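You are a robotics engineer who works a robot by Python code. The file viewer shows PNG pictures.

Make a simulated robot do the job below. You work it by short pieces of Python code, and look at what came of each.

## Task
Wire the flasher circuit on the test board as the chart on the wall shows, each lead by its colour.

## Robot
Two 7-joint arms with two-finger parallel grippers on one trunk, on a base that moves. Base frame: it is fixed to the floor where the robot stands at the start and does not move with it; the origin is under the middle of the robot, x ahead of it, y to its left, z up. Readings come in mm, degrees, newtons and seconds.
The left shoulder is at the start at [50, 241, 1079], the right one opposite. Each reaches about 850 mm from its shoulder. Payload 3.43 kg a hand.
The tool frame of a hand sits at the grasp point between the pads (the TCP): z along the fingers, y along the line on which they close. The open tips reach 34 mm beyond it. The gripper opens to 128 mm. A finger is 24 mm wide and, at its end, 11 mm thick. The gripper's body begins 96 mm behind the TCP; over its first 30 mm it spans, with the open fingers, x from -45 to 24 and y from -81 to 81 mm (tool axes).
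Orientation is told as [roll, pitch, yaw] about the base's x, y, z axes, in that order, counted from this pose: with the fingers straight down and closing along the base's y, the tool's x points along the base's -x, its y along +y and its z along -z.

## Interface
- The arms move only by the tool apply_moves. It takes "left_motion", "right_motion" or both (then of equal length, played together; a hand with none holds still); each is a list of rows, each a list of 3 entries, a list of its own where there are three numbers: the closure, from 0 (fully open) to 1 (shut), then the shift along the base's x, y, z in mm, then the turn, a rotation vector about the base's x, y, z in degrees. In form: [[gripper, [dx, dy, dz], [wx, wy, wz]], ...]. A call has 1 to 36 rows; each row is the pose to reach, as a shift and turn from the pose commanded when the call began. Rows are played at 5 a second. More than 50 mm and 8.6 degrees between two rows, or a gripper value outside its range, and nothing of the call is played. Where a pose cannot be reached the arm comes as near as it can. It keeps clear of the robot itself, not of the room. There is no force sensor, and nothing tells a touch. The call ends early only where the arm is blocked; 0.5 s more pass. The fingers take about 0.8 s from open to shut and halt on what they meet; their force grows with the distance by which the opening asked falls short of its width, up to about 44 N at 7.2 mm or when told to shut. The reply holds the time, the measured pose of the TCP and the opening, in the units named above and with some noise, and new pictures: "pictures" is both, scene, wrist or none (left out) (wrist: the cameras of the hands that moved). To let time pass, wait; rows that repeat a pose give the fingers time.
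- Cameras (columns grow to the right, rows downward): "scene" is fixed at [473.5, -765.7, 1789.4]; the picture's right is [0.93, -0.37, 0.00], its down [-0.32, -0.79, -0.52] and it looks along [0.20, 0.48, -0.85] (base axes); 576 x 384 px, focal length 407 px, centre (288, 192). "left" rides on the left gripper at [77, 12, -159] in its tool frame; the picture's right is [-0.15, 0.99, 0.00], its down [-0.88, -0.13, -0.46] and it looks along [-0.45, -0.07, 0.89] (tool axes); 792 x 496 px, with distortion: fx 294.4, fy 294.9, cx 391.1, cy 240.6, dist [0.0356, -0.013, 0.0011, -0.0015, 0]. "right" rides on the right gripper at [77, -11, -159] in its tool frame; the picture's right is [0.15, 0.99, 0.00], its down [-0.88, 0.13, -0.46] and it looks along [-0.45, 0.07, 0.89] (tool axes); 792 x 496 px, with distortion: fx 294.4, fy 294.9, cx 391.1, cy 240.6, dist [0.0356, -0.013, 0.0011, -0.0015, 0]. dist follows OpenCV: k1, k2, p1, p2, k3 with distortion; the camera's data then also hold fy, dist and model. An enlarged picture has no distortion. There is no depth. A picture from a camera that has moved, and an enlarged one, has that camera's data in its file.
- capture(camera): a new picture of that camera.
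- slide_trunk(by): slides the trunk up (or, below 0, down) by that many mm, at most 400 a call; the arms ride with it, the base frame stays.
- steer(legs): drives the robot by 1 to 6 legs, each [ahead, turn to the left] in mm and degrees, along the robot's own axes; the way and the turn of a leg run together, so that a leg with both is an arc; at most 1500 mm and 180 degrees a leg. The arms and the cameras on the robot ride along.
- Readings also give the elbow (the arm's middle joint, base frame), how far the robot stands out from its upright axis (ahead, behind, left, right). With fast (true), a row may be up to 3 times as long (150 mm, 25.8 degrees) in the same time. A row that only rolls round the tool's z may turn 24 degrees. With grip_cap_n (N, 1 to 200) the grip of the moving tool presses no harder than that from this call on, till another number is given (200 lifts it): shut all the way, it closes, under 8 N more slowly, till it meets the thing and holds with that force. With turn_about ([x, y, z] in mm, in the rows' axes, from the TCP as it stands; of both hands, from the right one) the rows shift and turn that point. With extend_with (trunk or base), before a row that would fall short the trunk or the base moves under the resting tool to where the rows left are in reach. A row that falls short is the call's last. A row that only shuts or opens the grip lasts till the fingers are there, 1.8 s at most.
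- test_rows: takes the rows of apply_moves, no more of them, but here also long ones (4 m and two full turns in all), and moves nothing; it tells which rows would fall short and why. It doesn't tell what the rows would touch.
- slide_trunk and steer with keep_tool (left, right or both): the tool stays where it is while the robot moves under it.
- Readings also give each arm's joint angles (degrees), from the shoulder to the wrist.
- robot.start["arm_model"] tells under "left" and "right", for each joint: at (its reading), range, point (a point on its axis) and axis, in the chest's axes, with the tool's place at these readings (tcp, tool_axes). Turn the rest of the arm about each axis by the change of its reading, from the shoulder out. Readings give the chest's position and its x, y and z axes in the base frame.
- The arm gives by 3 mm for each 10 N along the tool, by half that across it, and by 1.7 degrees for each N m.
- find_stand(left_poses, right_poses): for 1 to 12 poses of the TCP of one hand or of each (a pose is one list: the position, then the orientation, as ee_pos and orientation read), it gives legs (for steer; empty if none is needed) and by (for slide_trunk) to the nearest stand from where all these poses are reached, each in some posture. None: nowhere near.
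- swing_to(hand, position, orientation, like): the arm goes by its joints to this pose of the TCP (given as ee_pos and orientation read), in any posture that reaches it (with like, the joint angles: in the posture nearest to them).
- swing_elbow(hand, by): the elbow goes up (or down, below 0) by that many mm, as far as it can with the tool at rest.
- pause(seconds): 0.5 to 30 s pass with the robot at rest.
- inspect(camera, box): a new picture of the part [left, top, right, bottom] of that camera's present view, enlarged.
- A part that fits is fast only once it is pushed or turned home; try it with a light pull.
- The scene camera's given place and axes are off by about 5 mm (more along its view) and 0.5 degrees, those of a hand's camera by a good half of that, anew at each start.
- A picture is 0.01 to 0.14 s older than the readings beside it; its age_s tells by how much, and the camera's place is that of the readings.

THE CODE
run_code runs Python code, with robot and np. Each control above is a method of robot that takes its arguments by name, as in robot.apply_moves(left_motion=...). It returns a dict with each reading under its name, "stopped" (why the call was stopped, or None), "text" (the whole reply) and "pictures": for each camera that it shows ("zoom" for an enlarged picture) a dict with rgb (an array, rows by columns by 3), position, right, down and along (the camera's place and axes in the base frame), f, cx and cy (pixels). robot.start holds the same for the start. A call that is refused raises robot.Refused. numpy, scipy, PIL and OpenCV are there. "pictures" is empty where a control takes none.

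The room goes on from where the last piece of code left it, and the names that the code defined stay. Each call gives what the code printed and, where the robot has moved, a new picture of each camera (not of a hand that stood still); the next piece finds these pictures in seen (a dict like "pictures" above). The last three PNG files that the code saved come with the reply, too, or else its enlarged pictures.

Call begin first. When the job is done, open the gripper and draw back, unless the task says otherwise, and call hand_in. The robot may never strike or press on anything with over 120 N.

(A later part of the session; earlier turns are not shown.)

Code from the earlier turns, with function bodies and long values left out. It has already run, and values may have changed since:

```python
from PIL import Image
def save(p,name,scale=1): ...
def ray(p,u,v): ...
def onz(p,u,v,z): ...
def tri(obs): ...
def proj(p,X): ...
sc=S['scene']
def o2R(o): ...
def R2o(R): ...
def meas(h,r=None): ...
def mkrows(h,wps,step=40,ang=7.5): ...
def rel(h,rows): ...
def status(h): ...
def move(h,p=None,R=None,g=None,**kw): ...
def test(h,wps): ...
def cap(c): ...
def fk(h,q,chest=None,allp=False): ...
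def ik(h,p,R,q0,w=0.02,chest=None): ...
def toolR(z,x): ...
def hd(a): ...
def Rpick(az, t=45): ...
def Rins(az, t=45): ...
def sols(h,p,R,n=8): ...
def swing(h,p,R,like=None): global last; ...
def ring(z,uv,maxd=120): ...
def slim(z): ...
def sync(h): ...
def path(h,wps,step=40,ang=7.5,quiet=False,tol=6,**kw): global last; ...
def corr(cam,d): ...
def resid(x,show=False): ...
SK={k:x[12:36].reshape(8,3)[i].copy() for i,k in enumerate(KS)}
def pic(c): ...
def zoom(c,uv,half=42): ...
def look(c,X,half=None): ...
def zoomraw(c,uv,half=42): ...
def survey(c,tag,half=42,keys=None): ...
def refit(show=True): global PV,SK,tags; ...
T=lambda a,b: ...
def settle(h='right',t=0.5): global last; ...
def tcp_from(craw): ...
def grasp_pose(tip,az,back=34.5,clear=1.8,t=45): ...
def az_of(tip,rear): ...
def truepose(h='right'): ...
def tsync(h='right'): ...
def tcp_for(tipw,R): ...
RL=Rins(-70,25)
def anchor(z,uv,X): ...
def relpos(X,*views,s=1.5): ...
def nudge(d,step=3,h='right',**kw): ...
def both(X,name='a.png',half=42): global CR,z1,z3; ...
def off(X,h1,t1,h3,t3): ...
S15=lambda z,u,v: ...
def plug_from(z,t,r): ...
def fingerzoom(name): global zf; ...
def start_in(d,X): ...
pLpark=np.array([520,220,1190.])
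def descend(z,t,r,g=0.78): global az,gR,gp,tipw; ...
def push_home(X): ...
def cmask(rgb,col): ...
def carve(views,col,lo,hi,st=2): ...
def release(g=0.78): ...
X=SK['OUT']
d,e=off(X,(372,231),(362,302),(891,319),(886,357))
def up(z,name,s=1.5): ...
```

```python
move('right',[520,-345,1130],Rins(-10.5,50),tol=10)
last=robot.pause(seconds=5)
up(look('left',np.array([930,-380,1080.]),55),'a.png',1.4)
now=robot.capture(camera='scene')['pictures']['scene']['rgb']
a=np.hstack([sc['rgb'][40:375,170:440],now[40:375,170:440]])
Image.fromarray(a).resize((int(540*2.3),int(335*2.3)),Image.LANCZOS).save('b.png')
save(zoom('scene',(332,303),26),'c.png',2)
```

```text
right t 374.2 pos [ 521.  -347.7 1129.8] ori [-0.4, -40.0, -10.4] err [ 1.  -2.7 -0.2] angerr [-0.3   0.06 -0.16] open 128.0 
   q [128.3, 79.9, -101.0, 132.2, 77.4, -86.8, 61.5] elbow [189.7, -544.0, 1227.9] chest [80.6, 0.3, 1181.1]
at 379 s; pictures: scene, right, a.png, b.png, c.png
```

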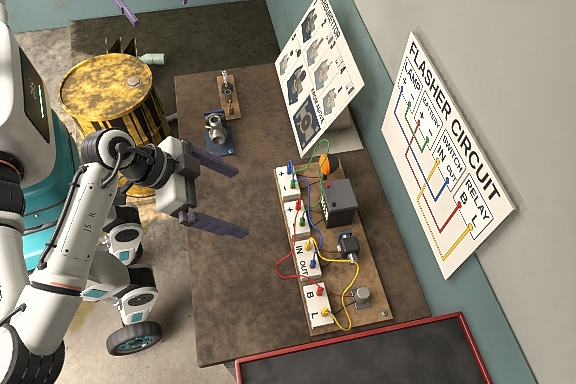

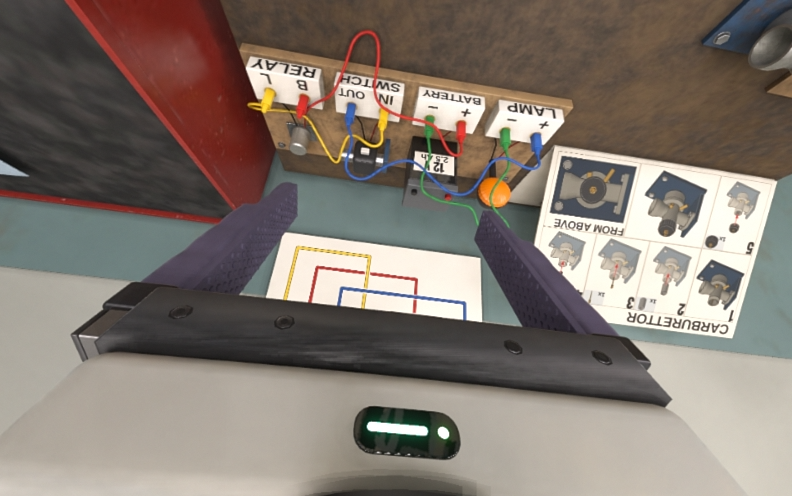

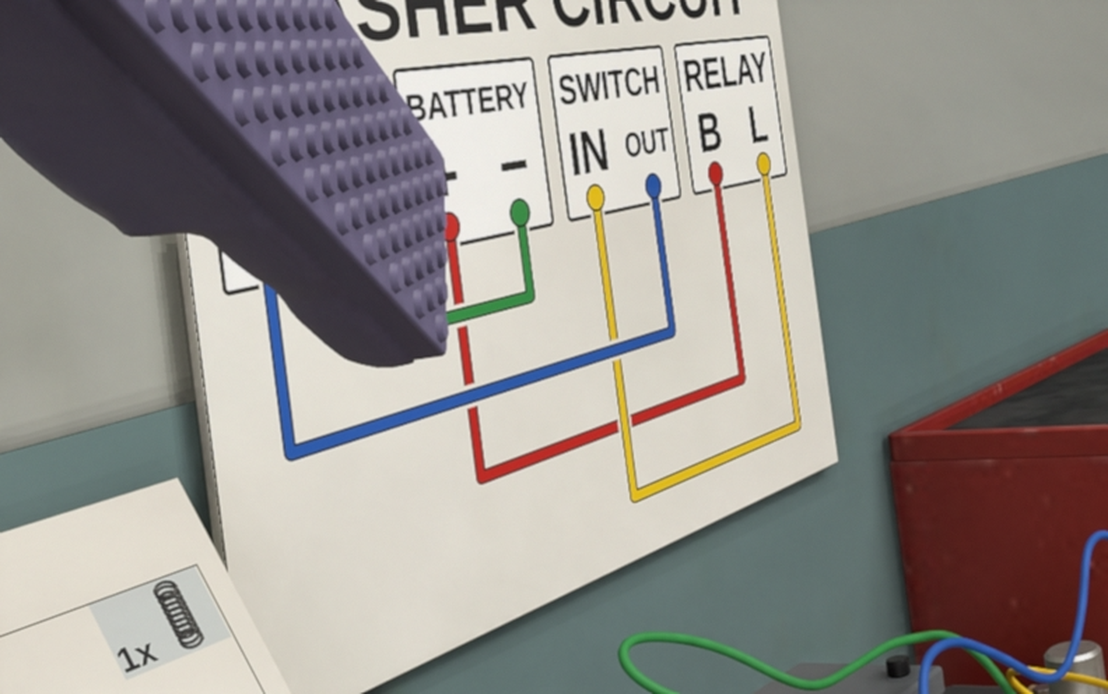

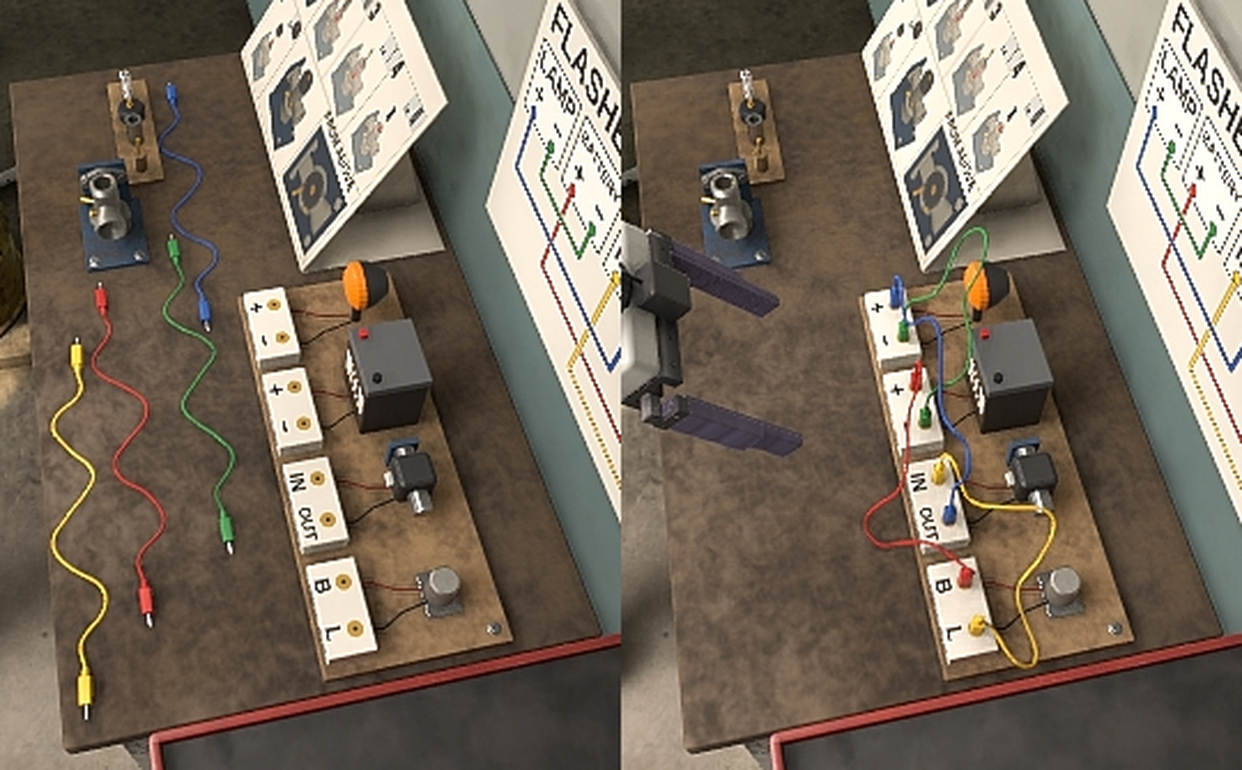

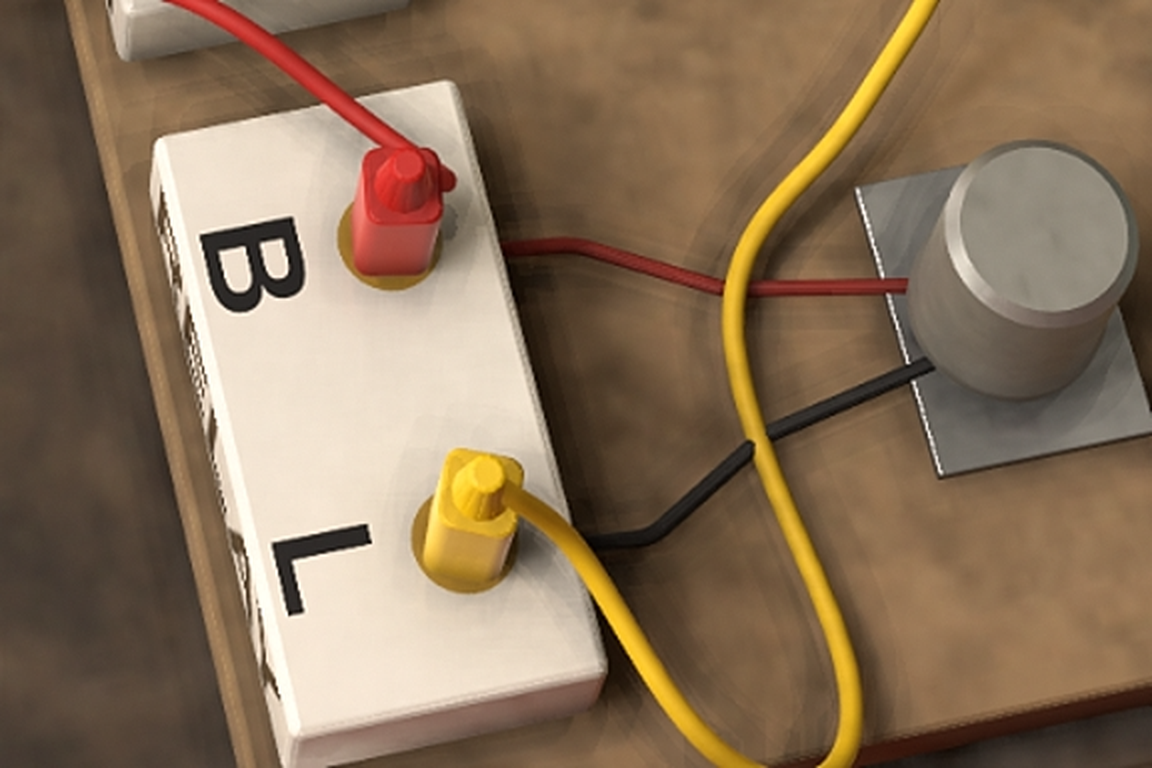

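Request:
hand_in()

```text
Handed in.
```

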